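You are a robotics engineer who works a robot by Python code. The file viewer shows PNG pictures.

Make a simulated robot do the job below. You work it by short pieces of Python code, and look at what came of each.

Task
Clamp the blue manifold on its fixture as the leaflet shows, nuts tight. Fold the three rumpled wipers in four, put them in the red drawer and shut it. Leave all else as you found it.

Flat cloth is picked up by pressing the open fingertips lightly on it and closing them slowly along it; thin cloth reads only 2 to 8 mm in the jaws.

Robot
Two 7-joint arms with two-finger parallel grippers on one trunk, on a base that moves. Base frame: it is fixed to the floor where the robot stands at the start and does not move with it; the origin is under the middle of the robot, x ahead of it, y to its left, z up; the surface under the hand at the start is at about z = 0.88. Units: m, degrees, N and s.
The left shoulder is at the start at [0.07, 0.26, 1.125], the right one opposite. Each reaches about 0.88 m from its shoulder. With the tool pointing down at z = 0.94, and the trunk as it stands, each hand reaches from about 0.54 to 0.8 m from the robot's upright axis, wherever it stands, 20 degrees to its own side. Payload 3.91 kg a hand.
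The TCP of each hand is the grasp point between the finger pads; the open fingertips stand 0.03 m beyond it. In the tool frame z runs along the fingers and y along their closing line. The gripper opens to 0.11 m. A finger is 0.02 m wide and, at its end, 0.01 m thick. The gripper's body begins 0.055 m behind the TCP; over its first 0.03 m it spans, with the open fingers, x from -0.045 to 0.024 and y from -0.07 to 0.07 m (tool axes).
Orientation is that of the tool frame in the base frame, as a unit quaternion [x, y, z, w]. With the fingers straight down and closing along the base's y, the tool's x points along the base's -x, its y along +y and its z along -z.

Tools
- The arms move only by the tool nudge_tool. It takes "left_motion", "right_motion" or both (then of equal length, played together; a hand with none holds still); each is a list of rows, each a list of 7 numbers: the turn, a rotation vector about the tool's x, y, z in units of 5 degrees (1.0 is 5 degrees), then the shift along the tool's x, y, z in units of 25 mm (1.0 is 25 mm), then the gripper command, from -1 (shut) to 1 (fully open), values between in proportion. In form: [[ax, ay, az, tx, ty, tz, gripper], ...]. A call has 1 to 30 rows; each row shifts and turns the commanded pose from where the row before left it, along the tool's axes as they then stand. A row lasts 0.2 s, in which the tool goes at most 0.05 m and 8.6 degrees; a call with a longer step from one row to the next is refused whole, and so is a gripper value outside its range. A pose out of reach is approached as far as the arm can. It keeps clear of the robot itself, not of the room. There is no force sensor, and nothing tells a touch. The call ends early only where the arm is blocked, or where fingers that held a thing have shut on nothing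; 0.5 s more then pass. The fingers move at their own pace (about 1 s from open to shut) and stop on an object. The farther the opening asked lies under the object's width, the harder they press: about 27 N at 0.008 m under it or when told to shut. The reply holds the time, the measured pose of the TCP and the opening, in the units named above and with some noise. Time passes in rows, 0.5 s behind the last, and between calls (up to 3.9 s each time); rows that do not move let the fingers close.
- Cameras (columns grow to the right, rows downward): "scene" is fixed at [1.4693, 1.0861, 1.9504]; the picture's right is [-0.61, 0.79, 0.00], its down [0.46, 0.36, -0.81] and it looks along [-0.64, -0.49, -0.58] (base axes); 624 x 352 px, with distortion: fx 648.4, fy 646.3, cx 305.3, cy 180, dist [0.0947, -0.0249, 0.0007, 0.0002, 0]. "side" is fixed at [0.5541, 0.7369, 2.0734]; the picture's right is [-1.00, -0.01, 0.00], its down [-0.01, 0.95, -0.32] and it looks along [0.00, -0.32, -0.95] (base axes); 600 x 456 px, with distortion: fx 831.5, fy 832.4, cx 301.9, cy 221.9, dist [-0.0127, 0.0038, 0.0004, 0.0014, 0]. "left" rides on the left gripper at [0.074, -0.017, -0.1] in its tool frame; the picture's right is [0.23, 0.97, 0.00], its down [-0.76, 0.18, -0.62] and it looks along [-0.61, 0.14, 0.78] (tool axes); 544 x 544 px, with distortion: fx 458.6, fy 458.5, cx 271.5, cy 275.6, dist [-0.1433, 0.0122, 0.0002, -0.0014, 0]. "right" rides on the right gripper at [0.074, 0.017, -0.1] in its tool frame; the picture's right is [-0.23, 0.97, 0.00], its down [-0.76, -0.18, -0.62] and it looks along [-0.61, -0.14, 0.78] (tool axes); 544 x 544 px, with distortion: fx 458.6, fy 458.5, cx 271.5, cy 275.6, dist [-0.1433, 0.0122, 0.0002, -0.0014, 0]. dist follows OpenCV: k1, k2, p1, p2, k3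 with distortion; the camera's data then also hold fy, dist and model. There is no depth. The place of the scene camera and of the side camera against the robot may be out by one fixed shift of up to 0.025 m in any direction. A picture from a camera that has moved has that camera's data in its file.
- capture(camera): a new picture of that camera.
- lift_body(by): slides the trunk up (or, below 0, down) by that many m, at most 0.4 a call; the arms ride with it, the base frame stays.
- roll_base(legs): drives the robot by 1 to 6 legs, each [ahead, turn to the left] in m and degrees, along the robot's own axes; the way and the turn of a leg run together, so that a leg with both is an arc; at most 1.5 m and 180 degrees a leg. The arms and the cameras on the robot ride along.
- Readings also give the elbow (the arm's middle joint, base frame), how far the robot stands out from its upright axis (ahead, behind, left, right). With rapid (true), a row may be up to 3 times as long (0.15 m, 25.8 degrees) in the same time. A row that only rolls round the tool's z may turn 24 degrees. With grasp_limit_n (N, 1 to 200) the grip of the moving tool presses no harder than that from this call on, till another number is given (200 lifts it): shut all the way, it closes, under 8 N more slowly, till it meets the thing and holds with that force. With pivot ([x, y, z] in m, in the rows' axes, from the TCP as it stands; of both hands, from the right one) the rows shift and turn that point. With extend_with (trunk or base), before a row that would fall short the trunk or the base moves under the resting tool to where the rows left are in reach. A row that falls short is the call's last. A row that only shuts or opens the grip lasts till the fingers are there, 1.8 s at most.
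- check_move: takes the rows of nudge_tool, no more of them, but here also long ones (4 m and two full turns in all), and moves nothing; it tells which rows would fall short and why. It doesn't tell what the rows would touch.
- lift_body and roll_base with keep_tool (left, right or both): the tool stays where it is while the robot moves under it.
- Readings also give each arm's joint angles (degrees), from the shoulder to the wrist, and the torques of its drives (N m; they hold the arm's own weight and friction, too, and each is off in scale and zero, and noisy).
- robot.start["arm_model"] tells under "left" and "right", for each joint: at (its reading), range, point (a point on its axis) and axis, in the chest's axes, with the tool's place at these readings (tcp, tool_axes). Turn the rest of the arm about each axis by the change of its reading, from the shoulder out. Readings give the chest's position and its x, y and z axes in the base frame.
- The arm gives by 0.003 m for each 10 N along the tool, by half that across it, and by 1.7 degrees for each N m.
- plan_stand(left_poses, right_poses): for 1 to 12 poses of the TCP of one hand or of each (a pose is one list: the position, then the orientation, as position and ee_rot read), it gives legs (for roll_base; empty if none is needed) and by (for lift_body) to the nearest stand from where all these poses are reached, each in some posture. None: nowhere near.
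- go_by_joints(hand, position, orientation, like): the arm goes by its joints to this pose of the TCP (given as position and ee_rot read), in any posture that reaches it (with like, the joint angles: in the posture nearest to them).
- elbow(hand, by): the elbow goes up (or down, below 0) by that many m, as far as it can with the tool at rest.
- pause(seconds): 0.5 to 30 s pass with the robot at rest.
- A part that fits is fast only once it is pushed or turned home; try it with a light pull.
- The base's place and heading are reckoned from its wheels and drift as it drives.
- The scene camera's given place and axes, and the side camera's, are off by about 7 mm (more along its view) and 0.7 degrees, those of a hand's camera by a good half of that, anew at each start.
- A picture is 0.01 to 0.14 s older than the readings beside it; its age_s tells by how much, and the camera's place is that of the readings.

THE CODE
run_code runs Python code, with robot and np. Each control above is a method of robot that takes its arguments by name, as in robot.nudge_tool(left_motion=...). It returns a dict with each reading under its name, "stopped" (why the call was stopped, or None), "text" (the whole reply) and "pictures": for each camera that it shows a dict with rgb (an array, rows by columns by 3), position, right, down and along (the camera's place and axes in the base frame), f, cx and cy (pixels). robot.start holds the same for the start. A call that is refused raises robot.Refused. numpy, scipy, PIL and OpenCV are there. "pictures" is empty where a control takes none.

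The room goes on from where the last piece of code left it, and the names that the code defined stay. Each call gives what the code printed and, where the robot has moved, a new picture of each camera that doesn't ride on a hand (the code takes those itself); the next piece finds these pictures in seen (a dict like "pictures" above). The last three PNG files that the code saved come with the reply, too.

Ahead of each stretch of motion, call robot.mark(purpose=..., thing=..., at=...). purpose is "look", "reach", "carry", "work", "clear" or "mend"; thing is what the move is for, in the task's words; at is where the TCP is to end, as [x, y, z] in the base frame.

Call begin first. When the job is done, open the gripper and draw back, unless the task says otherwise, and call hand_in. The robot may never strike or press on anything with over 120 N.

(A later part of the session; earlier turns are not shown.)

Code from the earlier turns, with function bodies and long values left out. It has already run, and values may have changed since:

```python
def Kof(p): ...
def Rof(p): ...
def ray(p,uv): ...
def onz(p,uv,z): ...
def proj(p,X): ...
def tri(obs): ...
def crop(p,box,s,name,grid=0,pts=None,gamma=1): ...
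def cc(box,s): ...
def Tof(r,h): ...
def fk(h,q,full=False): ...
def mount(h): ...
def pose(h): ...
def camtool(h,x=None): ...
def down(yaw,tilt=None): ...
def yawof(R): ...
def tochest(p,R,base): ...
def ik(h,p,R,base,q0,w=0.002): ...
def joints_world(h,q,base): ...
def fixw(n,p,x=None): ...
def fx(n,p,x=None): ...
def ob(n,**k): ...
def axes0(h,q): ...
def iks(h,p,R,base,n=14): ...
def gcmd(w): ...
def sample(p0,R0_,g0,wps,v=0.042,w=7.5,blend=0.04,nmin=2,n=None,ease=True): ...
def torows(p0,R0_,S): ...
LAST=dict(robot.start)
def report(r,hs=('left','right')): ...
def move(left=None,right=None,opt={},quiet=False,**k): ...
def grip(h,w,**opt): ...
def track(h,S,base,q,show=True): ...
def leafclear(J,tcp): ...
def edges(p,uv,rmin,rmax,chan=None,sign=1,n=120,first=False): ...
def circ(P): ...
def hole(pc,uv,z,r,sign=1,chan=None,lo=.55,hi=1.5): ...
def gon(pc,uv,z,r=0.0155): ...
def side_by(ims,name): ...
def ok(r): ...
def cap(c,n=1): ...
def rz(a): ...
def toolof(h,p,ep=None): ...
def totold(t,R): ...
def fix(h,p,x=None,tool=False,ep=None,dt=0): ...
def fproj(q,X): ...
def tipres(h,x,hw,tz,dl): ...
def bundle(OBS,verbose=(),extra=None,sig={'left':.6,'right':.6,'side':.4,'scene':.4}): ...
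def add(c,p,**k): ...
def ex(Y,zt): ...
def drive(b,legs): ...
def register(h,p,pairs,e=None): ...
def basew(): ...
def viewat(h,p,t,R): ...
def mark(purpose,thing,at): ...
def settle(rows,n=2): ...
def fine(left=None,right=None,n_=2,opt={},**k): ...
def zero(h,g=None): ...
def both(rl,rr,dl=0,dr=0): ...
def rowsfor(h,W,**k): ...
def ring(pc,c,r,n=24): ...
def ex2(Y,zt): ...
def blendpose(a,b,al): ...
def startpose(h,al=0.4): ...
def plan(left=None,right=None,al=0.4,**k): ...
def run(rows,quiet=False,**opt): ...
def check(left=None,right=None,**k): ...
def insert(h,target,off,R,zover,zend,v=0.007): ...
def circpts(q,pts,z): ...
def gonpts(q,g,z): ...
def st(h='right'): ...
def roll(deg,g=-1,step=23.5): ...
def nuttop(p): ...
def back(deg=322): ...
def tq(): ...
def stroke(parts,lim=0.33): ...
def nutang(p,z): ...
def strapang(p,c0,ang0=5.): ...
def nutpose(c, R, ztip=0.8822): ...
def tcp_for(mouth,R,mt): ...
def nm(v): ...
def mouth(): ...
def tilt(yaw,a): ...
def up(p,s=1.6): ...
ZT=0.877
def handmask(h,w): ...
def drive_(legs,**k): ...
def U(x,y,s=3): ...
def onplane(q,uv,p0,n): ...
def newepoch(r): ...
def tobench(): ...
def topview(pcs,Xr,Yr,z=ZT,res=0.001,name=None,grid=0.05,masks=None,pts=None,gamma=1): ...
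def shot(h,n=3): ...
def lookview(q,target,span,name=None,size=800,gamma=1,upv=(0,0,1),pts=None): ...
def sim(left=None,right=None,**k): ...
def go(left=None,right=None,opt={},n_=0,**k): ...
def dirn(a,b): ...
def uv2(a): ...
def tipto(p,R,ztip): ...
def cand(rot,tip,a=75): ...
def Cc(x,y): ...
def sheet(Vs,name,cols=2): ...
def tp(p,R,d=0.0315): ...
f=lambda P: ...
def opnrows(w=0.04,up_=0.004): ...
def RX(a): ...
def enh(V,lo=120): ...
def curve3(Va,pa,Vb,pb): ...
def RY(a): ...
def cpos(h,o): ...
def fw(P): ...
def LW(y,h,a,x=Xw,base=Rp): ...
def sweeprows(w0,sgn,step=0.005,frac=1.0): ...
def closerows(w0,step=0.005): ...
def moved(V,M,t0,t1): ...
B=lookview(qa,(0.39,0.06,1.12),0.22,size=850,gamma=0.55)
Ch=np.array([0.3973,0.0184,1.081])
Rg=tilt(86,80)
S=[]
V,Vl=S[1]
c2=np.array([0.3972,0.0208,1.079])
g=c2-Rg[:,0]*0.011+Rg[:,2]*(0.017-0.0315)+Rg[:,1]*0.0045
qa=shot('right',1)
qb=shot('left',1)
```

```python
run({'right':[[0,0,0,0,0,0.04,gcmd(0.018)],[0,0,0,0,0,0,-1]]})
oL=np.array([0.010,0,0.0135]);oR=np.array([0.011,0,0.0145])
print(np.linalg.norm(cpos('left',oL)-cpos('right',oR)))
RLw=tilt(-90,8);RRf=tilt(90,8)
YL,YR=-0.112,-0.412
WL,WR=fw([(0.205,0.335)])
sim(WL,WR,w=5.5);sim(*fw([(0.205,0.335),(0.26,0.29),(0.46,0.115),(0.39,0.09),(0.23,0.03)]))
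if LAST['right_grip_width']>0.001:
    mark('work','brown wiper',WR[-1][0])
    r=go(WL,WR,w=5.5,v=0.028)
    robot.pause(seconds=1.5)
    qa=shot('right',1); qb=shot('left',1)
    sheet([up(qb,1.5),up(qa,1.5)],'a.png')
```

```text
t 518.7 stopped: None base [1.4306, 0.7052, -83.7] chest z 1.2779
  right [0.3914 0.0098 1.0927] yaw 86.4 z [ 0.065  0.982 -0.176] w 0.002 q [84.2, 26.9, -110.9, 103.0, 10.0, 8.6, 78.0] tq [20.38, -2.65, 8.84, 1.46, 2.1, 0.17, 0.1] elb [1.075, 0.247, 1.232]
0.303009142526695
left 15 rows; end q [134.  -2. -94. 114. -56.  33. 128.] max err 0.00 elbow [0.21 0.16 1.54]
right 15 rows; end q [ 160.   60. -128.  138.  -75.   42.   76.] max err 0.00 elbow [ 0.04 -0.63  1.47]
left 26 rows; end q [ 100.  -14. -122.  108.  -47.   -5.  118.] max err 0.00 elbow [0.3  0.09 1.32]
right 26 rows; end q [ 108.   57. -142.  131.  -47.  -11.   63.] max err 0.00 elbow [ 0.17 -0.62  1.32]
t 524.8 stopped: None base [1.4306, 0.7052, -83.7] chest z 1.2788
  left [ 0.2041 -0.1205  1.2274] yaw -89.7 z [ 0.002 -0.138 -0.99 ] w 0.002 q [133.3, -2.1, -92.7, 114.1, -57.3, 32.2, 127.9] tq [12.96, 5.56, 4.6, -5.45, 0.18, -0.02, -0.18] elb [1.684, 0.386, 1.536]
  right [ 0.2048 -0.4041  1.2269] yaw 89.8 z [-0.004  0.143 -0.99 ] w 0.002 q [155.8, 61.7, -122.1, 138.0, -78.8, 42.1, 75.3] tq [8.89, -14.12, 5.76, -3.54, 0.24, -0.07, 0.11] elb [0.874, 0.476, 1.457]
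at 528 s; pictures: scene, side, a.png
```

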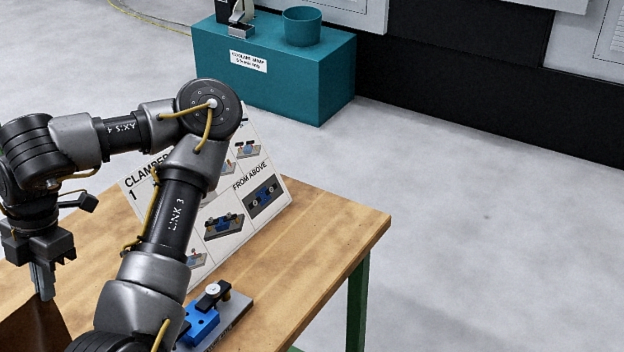

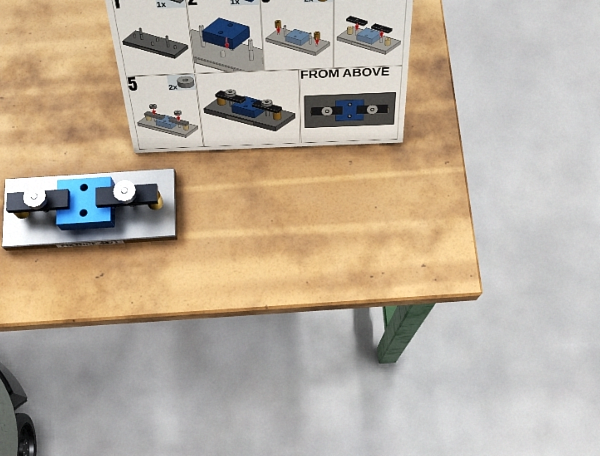

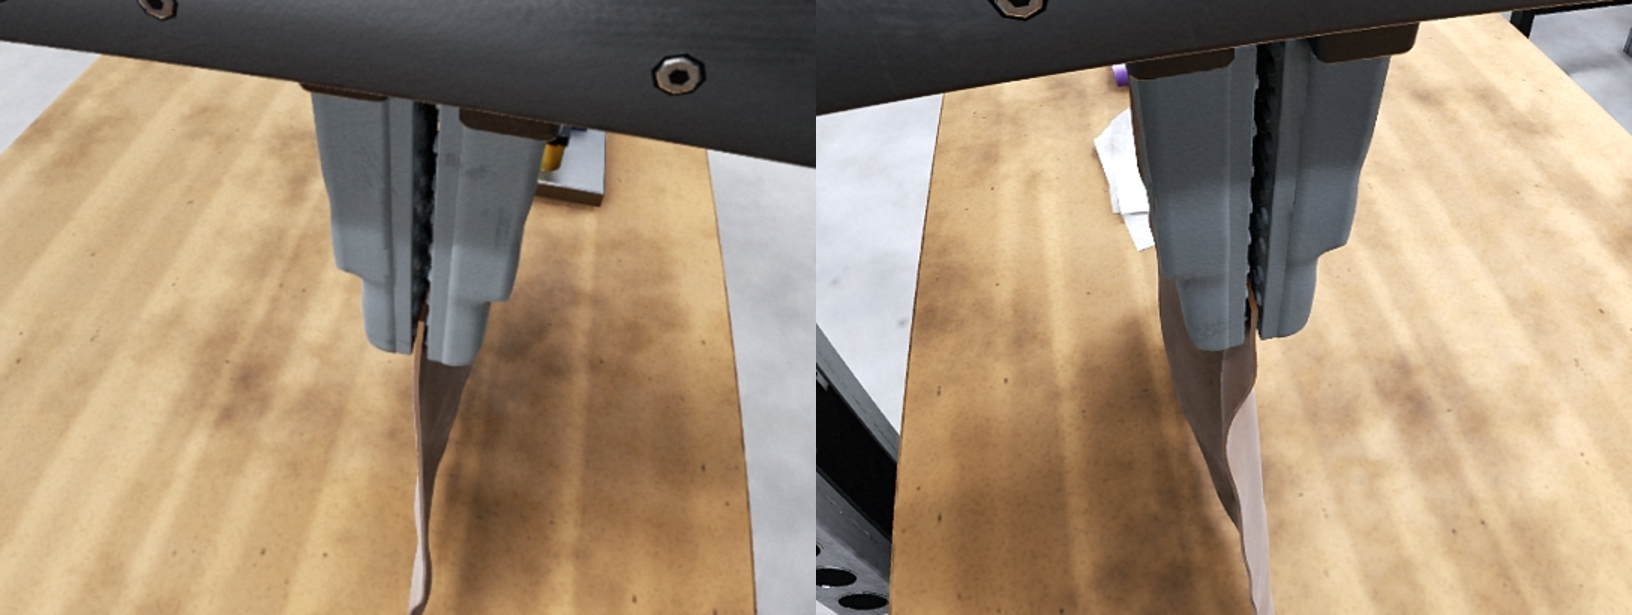

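```python
YL,YR=-0.111,-0.413
WL,WR=fw([(0.232,0.308),(0.275,0.285),(0.46,0.115),(0.39,0.08),(0.32,0.05),(0.272,0.04)])
mark('work','brown wiper',WR[-1][0])
r=go(WL,WR,v=0.028,blend=0.02)
qa=shot('right',2); qb=shot('left',2)
sheet([up(qb,1.5),up(qa,1.5)],'a.png')
sheet([topview([qb],(0.15,0.45),(-0.33,-0.03),z=ZT+0.002,res=0.0005),topview([qa],(0.15,0.45),(-0.5,-0.2),z=ZT+0.002,res=0.0005)],'b.png')
```

```text
t 532.6 stopped: None base [1.4306, 0.7052, -83.7] chest z 1.2792
  left [ 0.2707 -0.1195  0.9317] yaw -90.2 z [-0.002 -0.138 -0.99 ] w 0.002 q [97.4, -9.6, -117.9, 102.0, -52.5, -1.2, 109.4] tq [17.23, 0.01, 5.42, -1.68, 0.12, 0.03, -0.09] elb [1.649, 0.289, 1.312]
  right [ 0.2712 -0.4042  0.9316] yaw 89.9 z [ 0.002  0.142 -0.99 ] w 0.002 q [98.3, 59.6, -122.7, 123.3, -58.8, -6.1, 59.8] tq [14.14, -3.62, 5.91, 1.43, 0.38, -0.12, 0.04] elb [0.893, 0.361, 1.294]
at 533 s; pictures: scene, side, a.png, b.png
```

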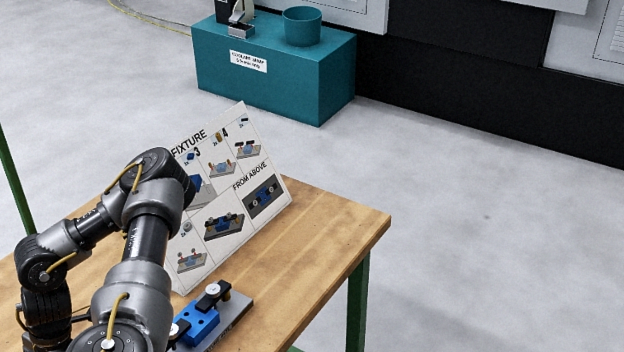

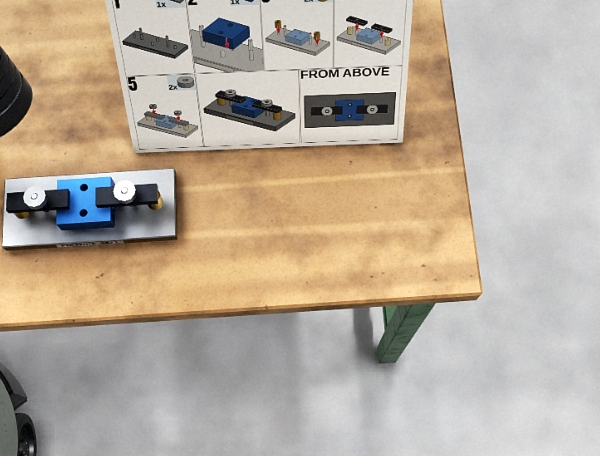

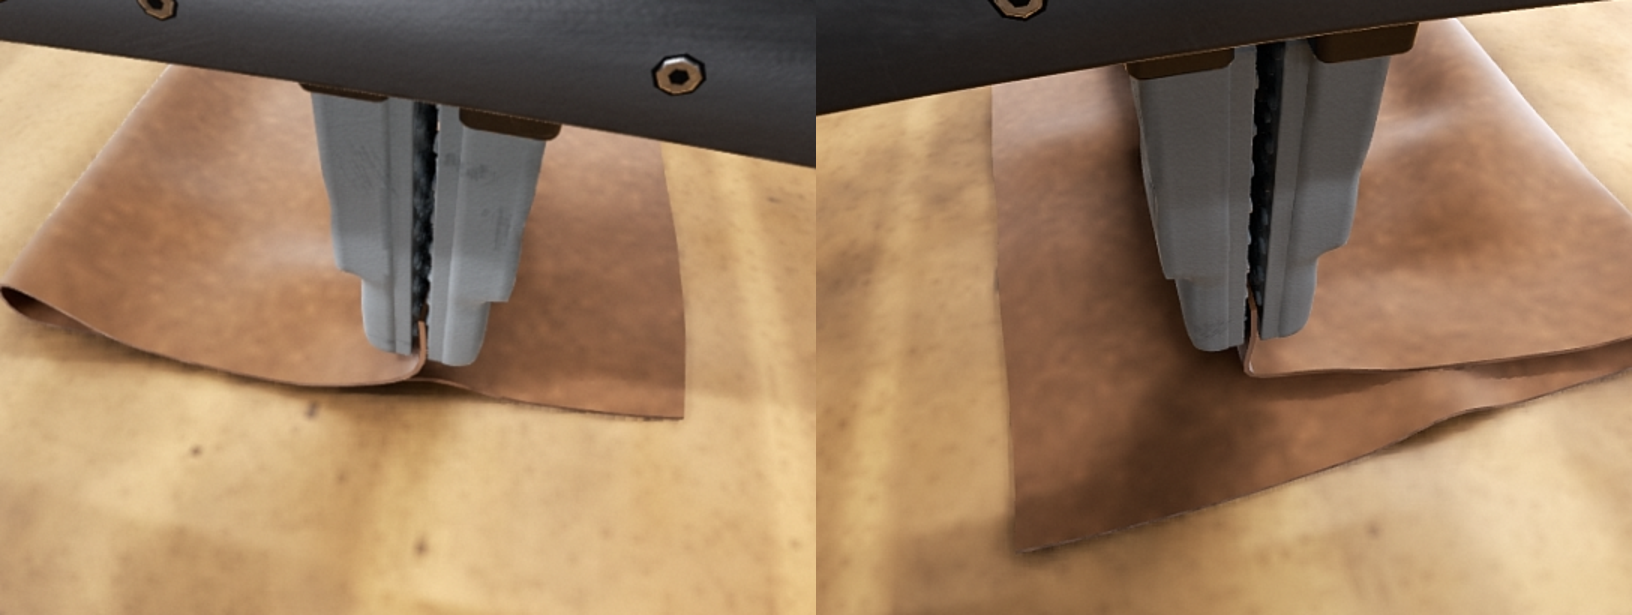

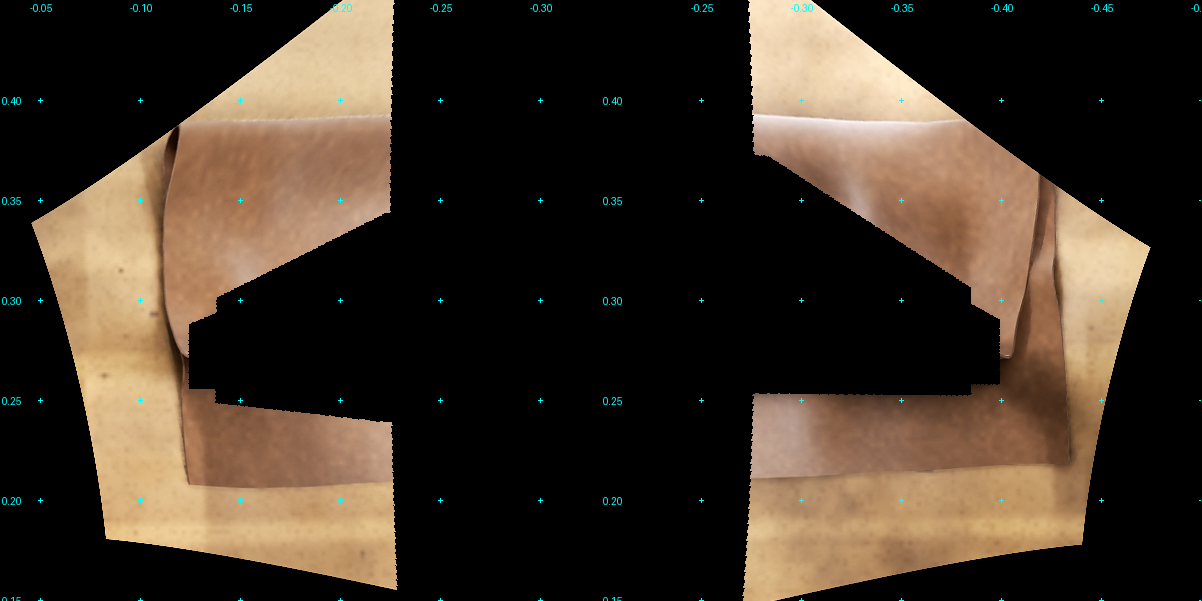

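```python
eL=np.array([0.229,-0.127,ZT+0.028])-RLw@oL;eR=np.array([0.244,-0.431,ZT+0.028])-RRf@oR
mark('work','brown wiper',eR)
r=go([(eL,RLw,0)],[(eR,RRf,0)],v=0.015)
qa=shot('right',2); qb=shot('left',2)
sheet([up(qb,1.5),up(qa,1.5)],'a.png')
sheet([topview([qb],(0.15,0.40),(-0.30,-0.05),z=ZT+0.002,res=0.0004,grid=0.02),topview([qa],(0.15,0.40),(-0.5,-0.25),z=ZT+0.002,res=0.0004,grid=0.02)],'b.png')
```

```text
t 534.0 stopped: None base [1.4306, 0.7052, -83.7] chest z 1.2789
  left [ 0.2278 -0.1353  0.9203] yaw -90.2 z [-0.001 -0.138 -0.99 ] w 0.002 q [95.9, -13.9, -117.8, 105.4, -53.1, -5.4, 116.2] tq [16.69, -0.1, 5.56, -1.1, 0.07, 0.02, -0.09] elb [1.621, 0.293, 1.302]
  right [ 0.2438 -0.4217  0.921 ] yaw 89.9 z [-0.004  0.14  -0.99 ] w 0.002 q [94.8, 64.7, -120.5, 125.8, -60.3, -8.7, 57.0] tq [12.3, -3.5, 5.5, 2.01, 0.09, -0.03, 0.13] elb [0.873, 0.387, 1.279]
at 534 s; pictures: scene, side, a.png, b.png
```

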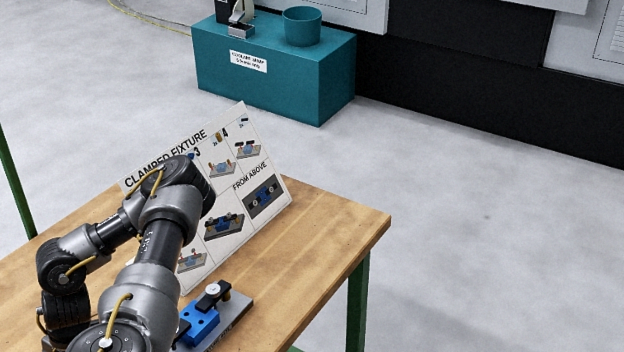

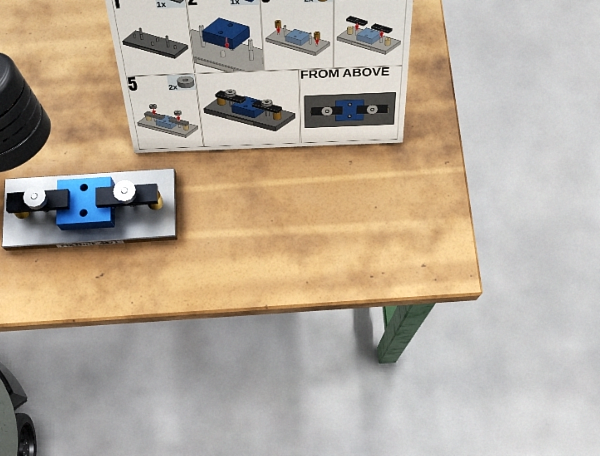

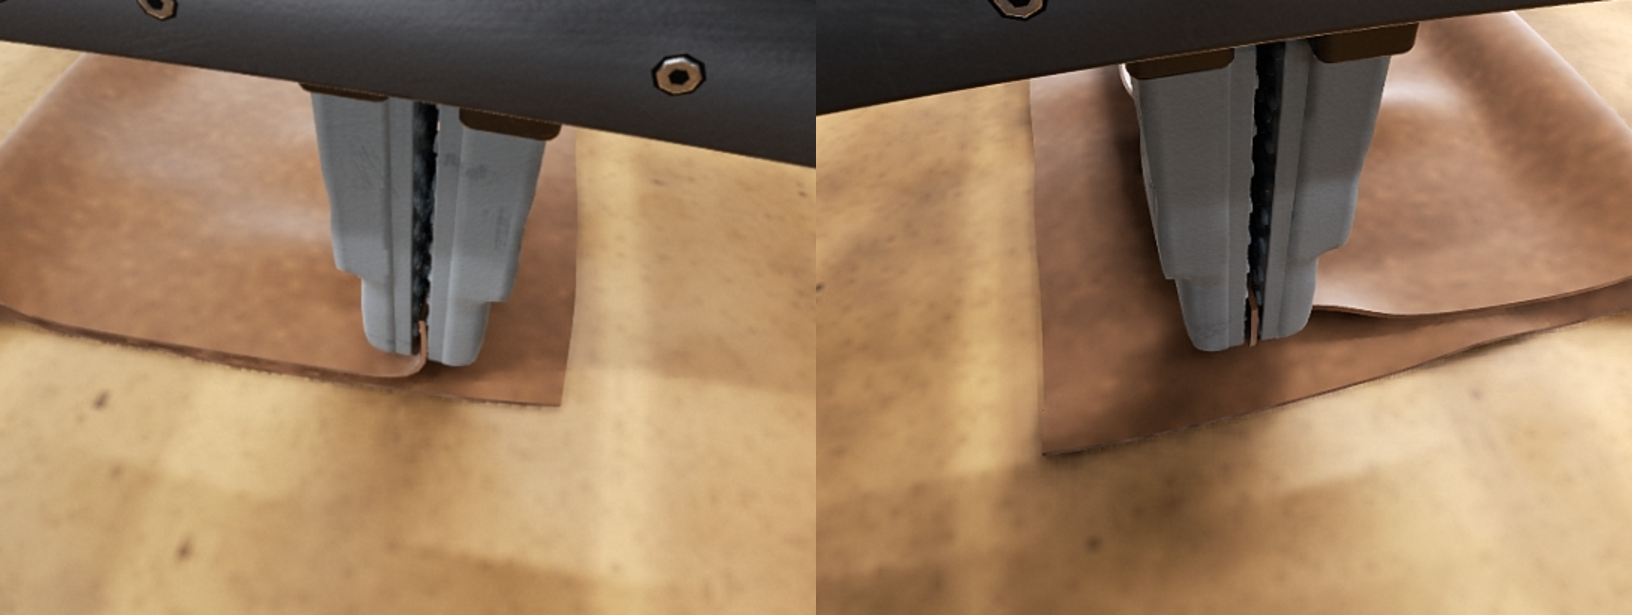

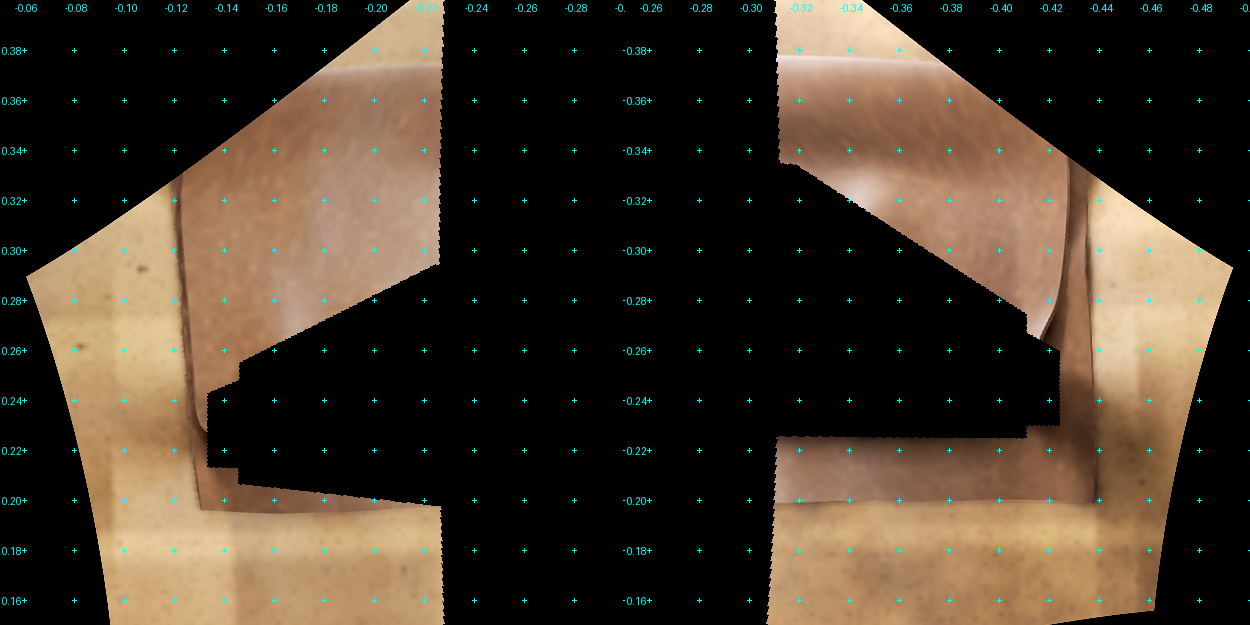

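```python
eL2=np.array([0.212,-0.131,ZT+0.028])-RLw@oL;eR2=np.array([0.218,-0.436,ZT+0.028])-RRf@oR
mark('mend','brown wiper',eR2)
r=go([(eL+[0.012,-0.002,0.05],RLw,0),(eL2+[0.008,0,0.03],RLw,0),(eL2,RLw,0)],[(eR+[0.008,-0.002,0.05],RRf,0),(eR2+[0.008,0,0.03],RRf,0),(eR2,RRf,0)],v=0.02,blend=0.012)
qa=shot('right',2); qb=shot('left',2)
sheet([up(qb,1.5),up(qa,1.5)],'a.png')
sheet([topview([qb],(0.13,0.38),(-0.30,-0.05),z=ZT+0.002,res=0.0004,grid=0.02),topview([qa],(0.13,0.38),(-0.5,-0.25),z=ZT+0.002,res=0.0004,grid=0.02)],'b.png')
```

```text
t 535.9 stopped: None base [1.4306, 0.7052, -83.7] chest z 1.2788
  left [ 0.2116 -0.1389  0.9202] yaw -89.7 z [ 0.001 -0.137 -0.991] w 0.002 q [94.8, -14.9, -116.3, 107.0, -55.3, -7.2, 119.1] tq [16.41, -0.49, 5.44, -1.06, 0.09, -0.02, -0.06] elb [1.614, 0.294, 1.295]
  right [ 0.2176 -0.4275  0.9207] yaw 89.9 z [-0.003  0.138 -0.99 ] w 0.002 q [93.6, 68.2, -119.8, 129.9, -61.4, -11.1, 57.2] tq [10.94, -2.8, 5.08, 2.43, 0.33, 0.05, 0.09] elb [0.86, 0.406, 1.274]
at 536 s; pictures: scene, side, a.png, b.png
```

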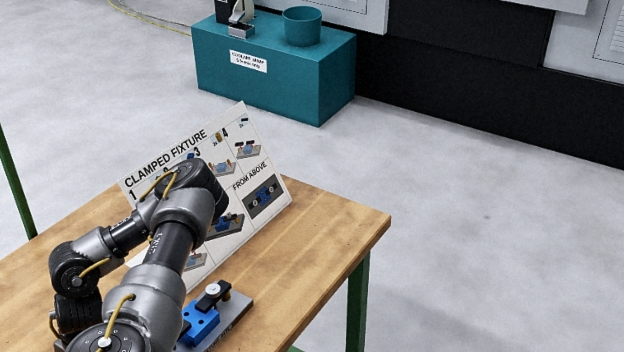

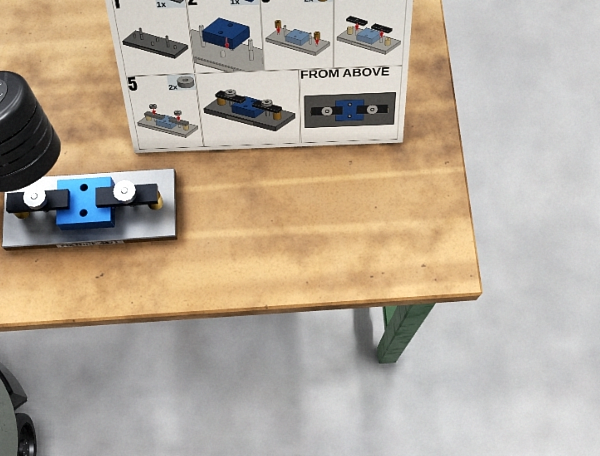

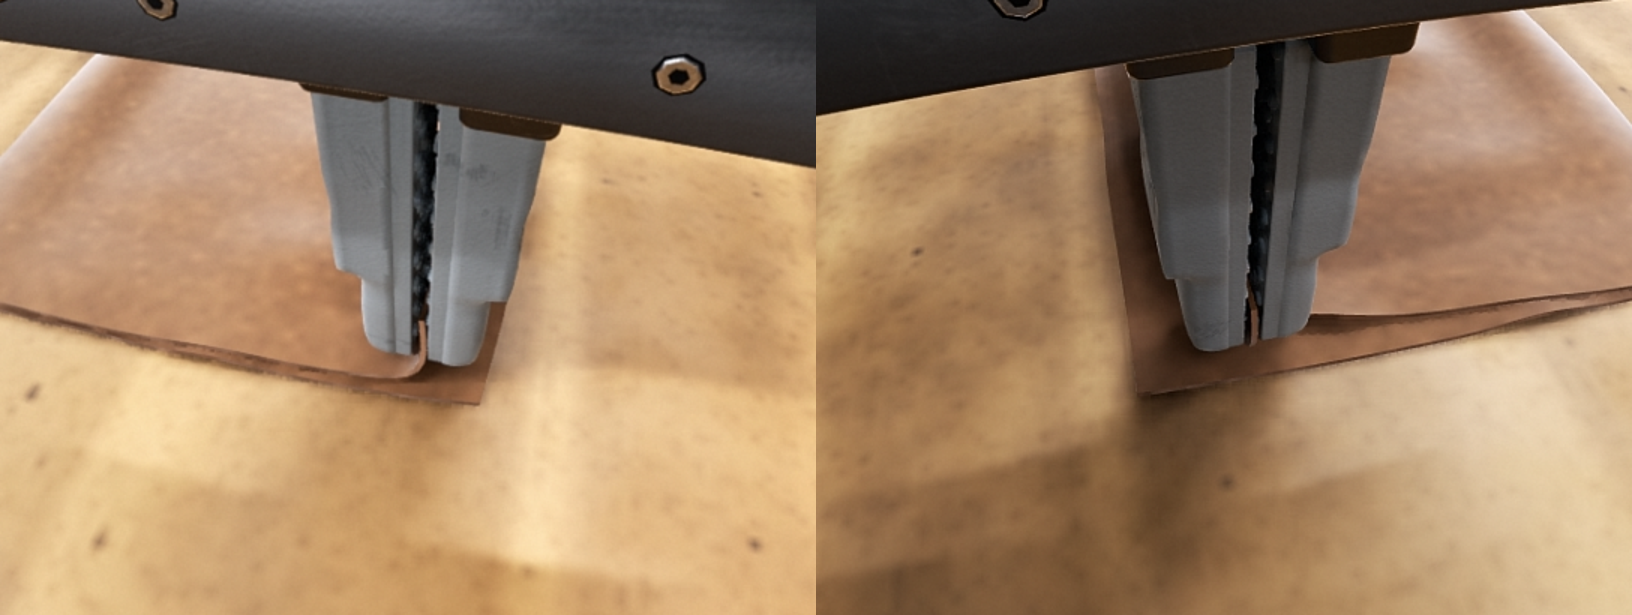

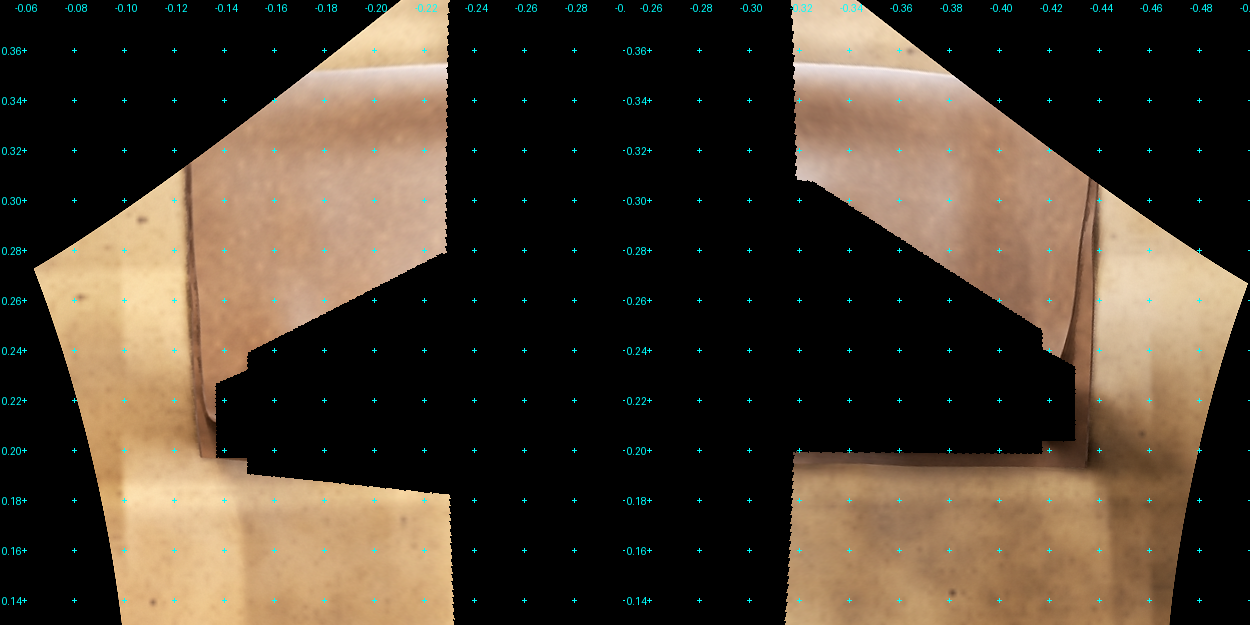

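```python
mark('clear','brown wiper',eR2+[0.04,0,0.07])
run({'left':opnrows(),'right':opnrows()},quiet=True)
Rp=down(179.5)
r=go([(eL2+[0,0,0.03],RLw,0.04),((0.27,-0.07,1.04),tilt(-90,15),0.08)],[(eR2+[0,0,0.03],RRf,0.04),((0.265,-0.425,0.985),down(135),0.04),((0.272,-0.42,0.965),Rp,0.04)],v=0.035,w=8.3,blend=0.02)
qa=shot('right',2); qb=shot('left',2)
sheet([up(qb,1.5),up(qa,1.5)],'a.png')
sheet([topview([qb],(0.15,0.39),(-0.34,-0.08),z=ZT+0.003,res=0.0004,grid=0.02),topview([qa],(0.15,0.39),(-0.5,-0.28),z=ZT+0.003,res=0.0004,grid=0.02)],'b.png')
```

```text
t 540.3 stopped: None base [1.4306, 0.7052, -83.7] chest z 1.2795
  left [ 0.2696 -0.0693  1.0396] yaw -90.2 z [ 0.002 -0.262 -0.965] w 0.0786 q [106.9, 5.8, -107.9, 118.8, -53.8, 1.4, 112.1] tq [17.32, 0.9, 6.09, -1.87, 0.51, -0.23, -0.1] elb [1.747, 0.301, 1.38]
  right [ 0.2725 -0.4207  0.9646] yaw 179.6 z [ 0.003  0.    -1.   ] w 0.04 q [102.5, 57.3, -120.2, 126.4, -70.1, -6.0, -22.9] tq [15.53, -5.02, 6.28, 1.18, 0.12, -0.08, 0.13] elb [0.904, 0.351, 1.313]
at 540 s; pictures: scene, side, a.png, b.png
```

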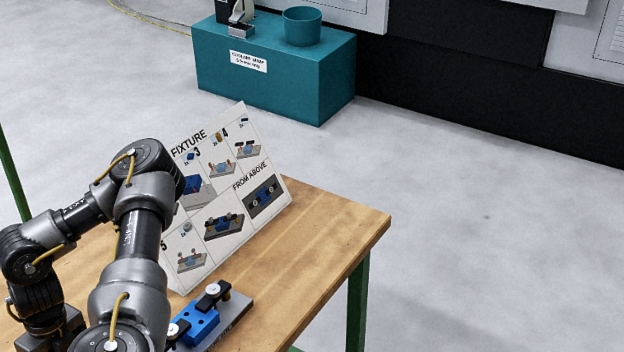

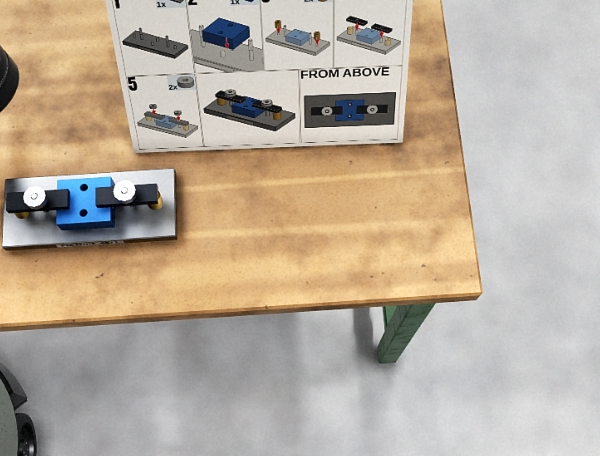

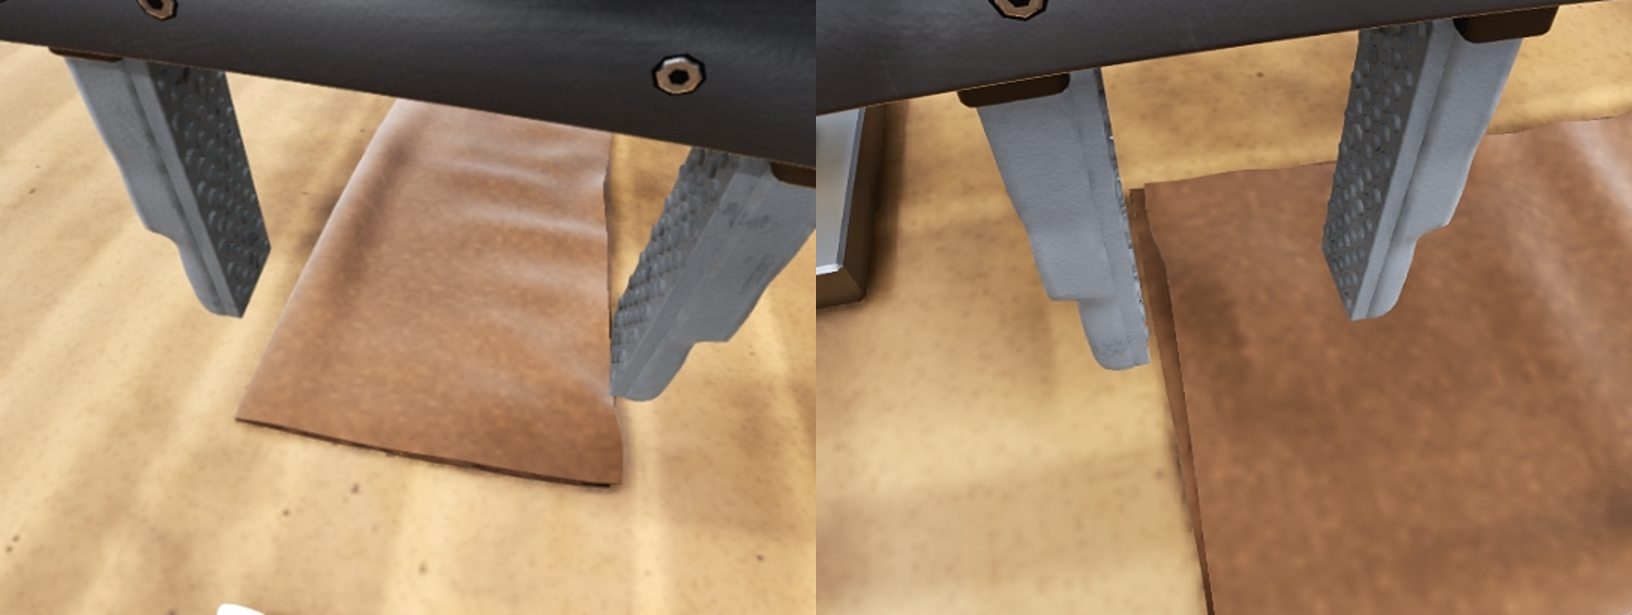

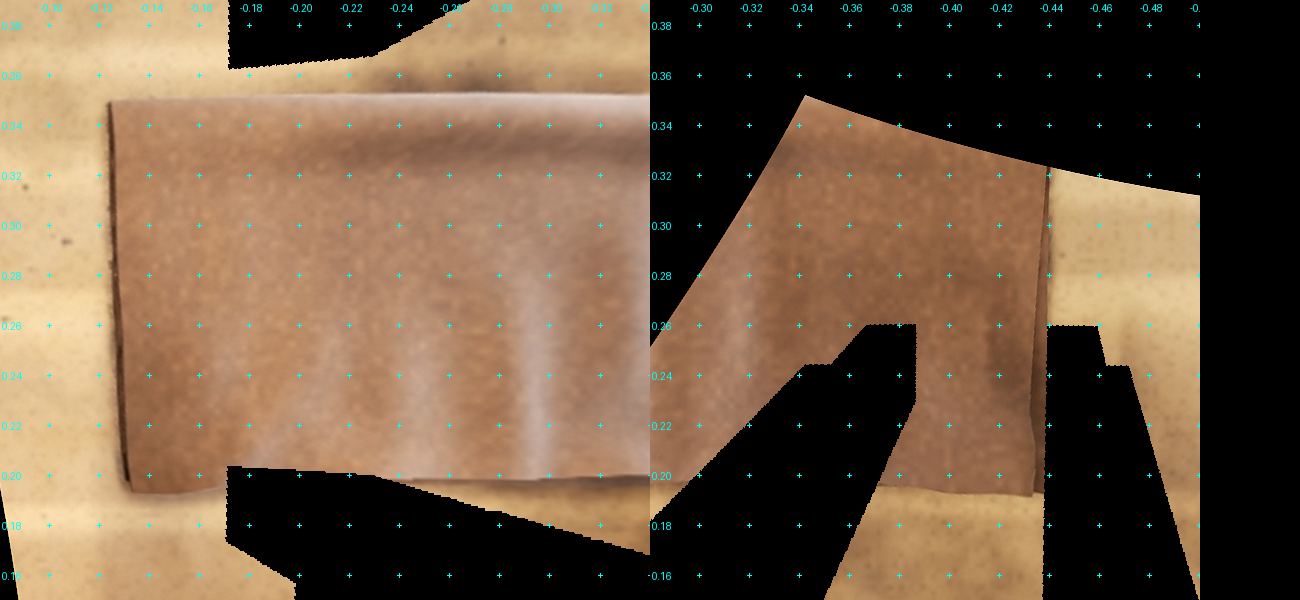

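```python
R1=RX(3)@down(179.5)
pp=tp((0.277,-0.4275,0.8762),R1)
mark('reach','brown wiper',pp)
r=go(None,[(pp+[0,0,0.02],R1,0.042),(pp,R1,0.042)],v=0.014,n_=1,blend=0.005);st('right')
rows=[[0,0,0,0,0,0.04*(-1)**i,gcmd(w)] for i,w in enumerate([0.037,0.032,0.027,0.022,0.017,0.012])]+[[0,0,0,0,0,0,-1]]
run({'right':rows});st('right')
qa=shot('right',2); qb=shot('left',2)
sheet([lookview(qa,(0.277,-0.4275,ZT+0.01),0.11,size=750,gamma=0.75),lookview(qb,(0.277,-0.40,ZT+0.01),0.2,size=750,gamma=0.75)],'a.png')
```

```text
t 541.9 stopped: None base [1.4306, 0.7052, -83.7] chest z 1.2797
  right [ 0.2769 -0.4289  0.9114] yaw 179.6 z [ 0.006  0.045 -0.999] w 0.0403 q [93.9, 58.7, -120.6, 119.4, -62.6, -9.9, -32.0] tq [11.56, -4.12, 4.36, 2.53, 0.64, 0.41, 0.2] elb [0.898, 0.356, 1.279]
  meas z 0.9114 cmd z 0.9077  xy err [-0.0001  0.0002]  yaw lag 0.1
t 549.3 stopped: None base [1.4306, 0.7052, -83.7] chest z 1.2795
  right [ 0.2776 -0.4278  0.912 ] yaw 179.5 z [ 0.009  0.056 -0.998] w 0.0041 q [93.8, 59.1, -120.3, 119.4, -62.2, -9.7, -32.4] tq [11.05, -2.62, 3.28, 0.32, -0.4, -0.3, 0.08] elb [0.896, 0.358, 1.278]
  meas z 0.9120 cmd z 0.9077  xy err [0.0006 0.0014]  yaw lag 0.1
at 549 s; pictures: scene, side, a.png
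```

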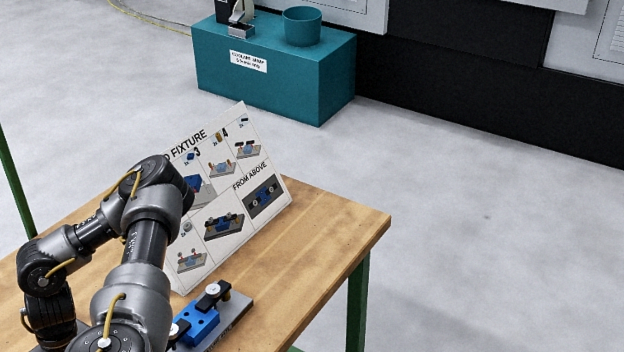

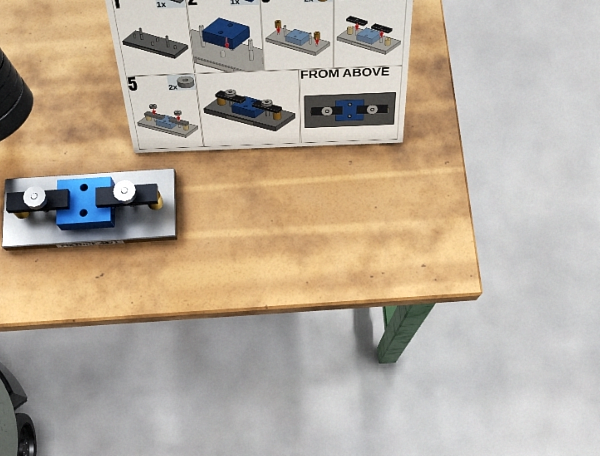

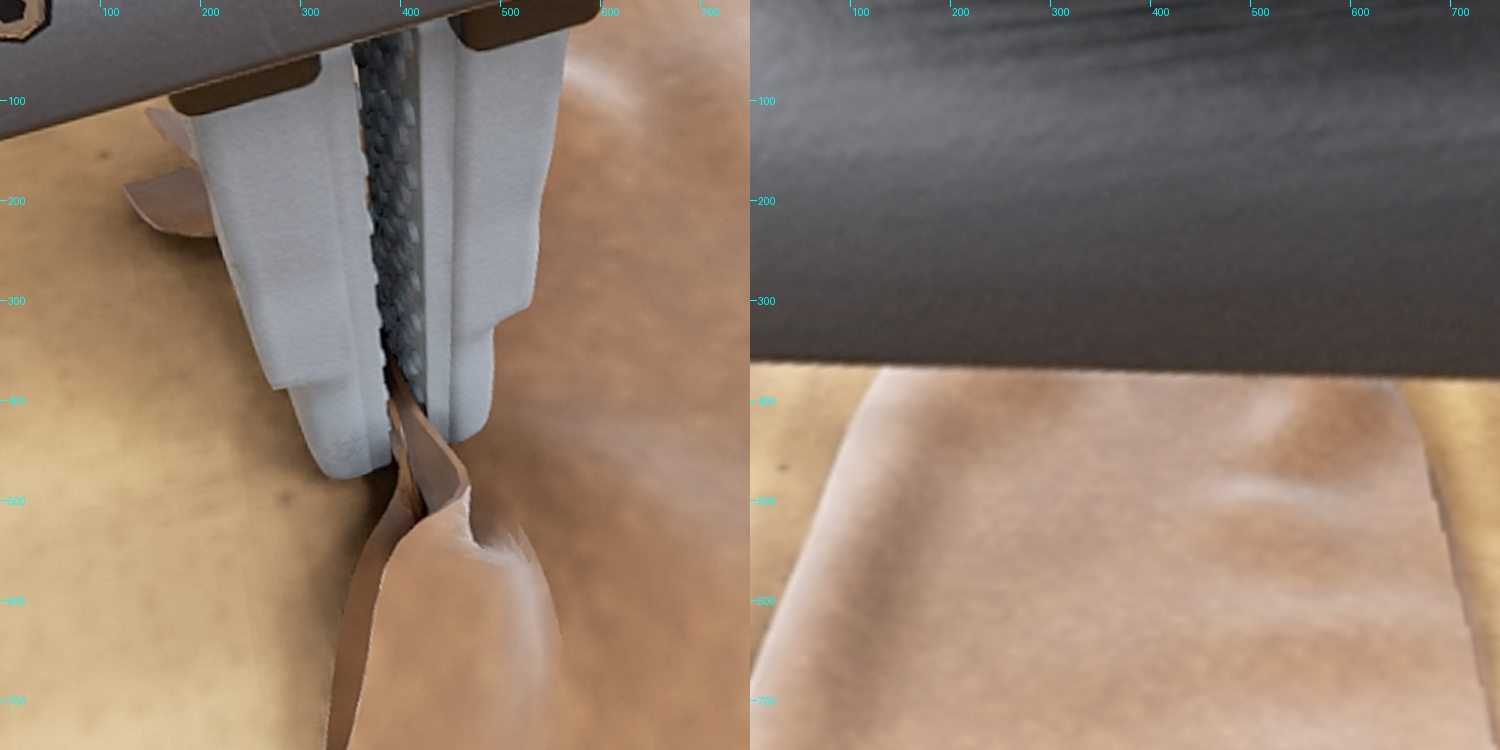

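```python
def RW(y,h,a,x=0.277): R=RX(a)@down(179.5);return (tp((x,y,ZT+h),R),R,0)
WR=[RW(-0.425,0.03,3),RW(-0.385,0.10,0),RW(-0.30,0.125,-12),RW(-0.215,0.095,-30)]
WL=[((0.33,0.22,1.08),tilt(-90,25),0.08)]
sim(WL,WR+[RW(-0.15,0.026,-45)])
mark('work','brown wiper',WR[-1][0])
r=go(WL,WR,v=0.024,blend=0.04,al=0)
qa=shot('right',2); qb=shot('left',2)
sheet([up(qb,1.5),up(qa,1.5)],'a.png')
topview([qa],(0.14,0.40),(-0.34,-0.06),z=ZT+0.003,res=0.0004,name='b.png',grid=0.02);
```

```text
left 12 rows; end q [ 114.   55. -116.  119.  -55.   20.   67.] max err 0.00 elbow [0.16 0.5  1.36]
right 12 rows; end q [  96.  -23. -133.   91.  -84.   20.   17.] max err 2.64 elbow [ 0.28 -0.14  1.29]
t 553.0 stopped: None base [1.4306, 0.7052, -83.7] chest z 1.2793
  left [0.3301 0.2205 1.0787] yaw -89.9 z [-0.003 -0.423 -0.906] w 0.0786 q [113.9, 55.2, -116.0, 118.6, -55.1, 20.3, 66.7] tq [14.53, -5.99, 6.21, -2.12, 0.64, 0.03, -0.06] elb [2.016, 0.474, 1.364]
  right [ 0.2767 -0.1986  0.9989] yaw 179.6 z [ 0.001 -0.5   -0.866] w 0.0035 q [110.9, -7.2, -127.7, 116.5, -72.7, 15.5, 24.2] tq [18.98, -0.24, 4.12, -0.44, -0.91, 0.08, 0.17] elb [1.291, 0.263, 1.394]
at 553 s; pictures: scene, side, a.png, b.png
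```

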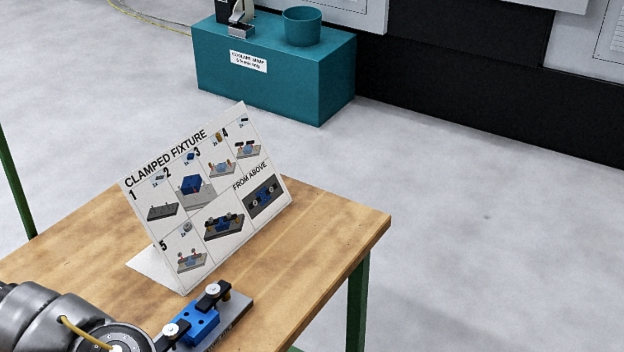

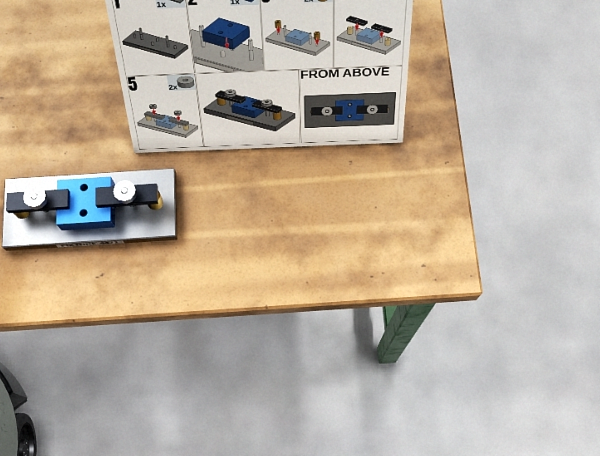

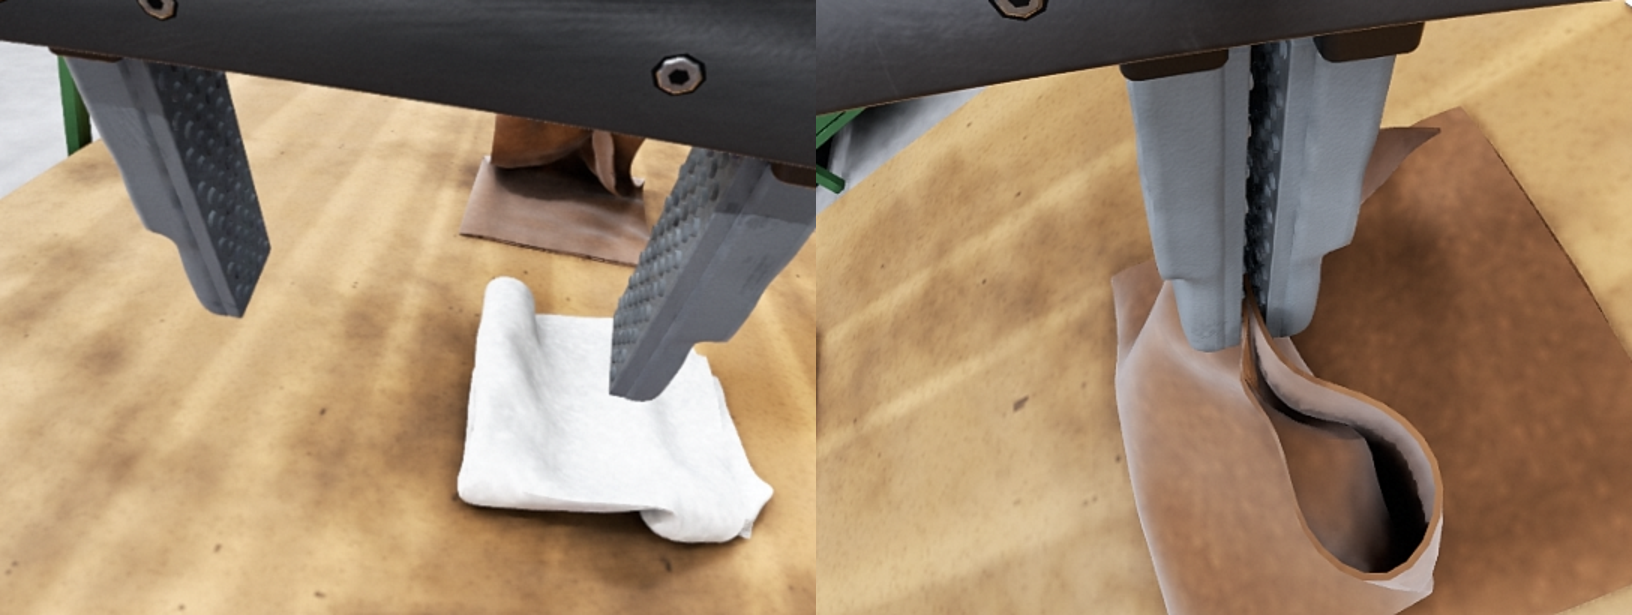

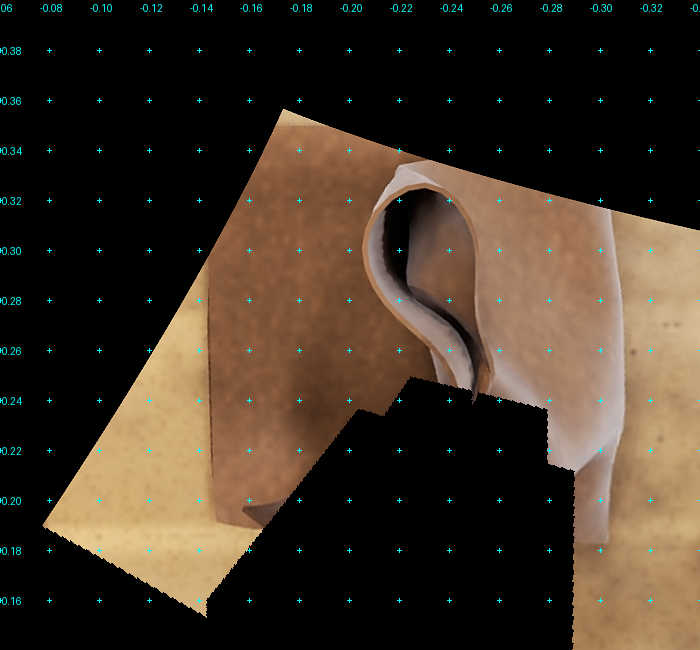

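```python
WR=[RW(-0.172,0.066,-35,0.275)]
WL=[((0.25,0.24,1.02),tilt(-88,42),0.09)]
sim(WL,WR)
mark('work','brown wiper',WR[-1][0])
r=go(WL,WR,v=0.024)
qa=shot('right',2); qb=shot('left',3)
sheet([lookview(qb,(0.27,-0.18,ZT+0.03),0.24,size=800,gamma=0.65),up(qa,1.5)],'a.png')
```

```text
left 5 rows; end q [ 103.   74. -120.  127.  -40.   18.   56.] max err 0.00 elbow [0.07 0.56 1.29]
right 5 rows; end q [ 106.  -18. -130.  104.  -75.   20.   23.] max err 0.00 elbow [ 0.29 -0.17  1.36]
t 555.2 stopped: None base [1.4306, 0.7052, -83.7] chest z 1.2793
  left [0.2503 0.2402 1.0188] yaw -88.1 z [ 0.019 -0.671 -0.741] w 0.0905 q [101.0, 74.5, -117.8, 127.0, -40.7, 18.1, 55.2] tq [10.21, -4.27, 5.68, -0.02, 0.98, 0.38, -0.07] elb [2.068, 0.576, 1.29]
  right [ 0.2747 -0.1542  0.9688] yaw 179.6 z [ 0.002 -0.573 -0.82 ] w 0.0032 q [105.5, -17.6, -129.8, 104.6, -75.8, 19.9, 22.6] tq [18.79, 1.41, 4.03, -0.05, -0.89, 0.04, 0.12] elb [1.356, 0.279, 1.355]
at 555 s; pictures: scene, side, a.png
```

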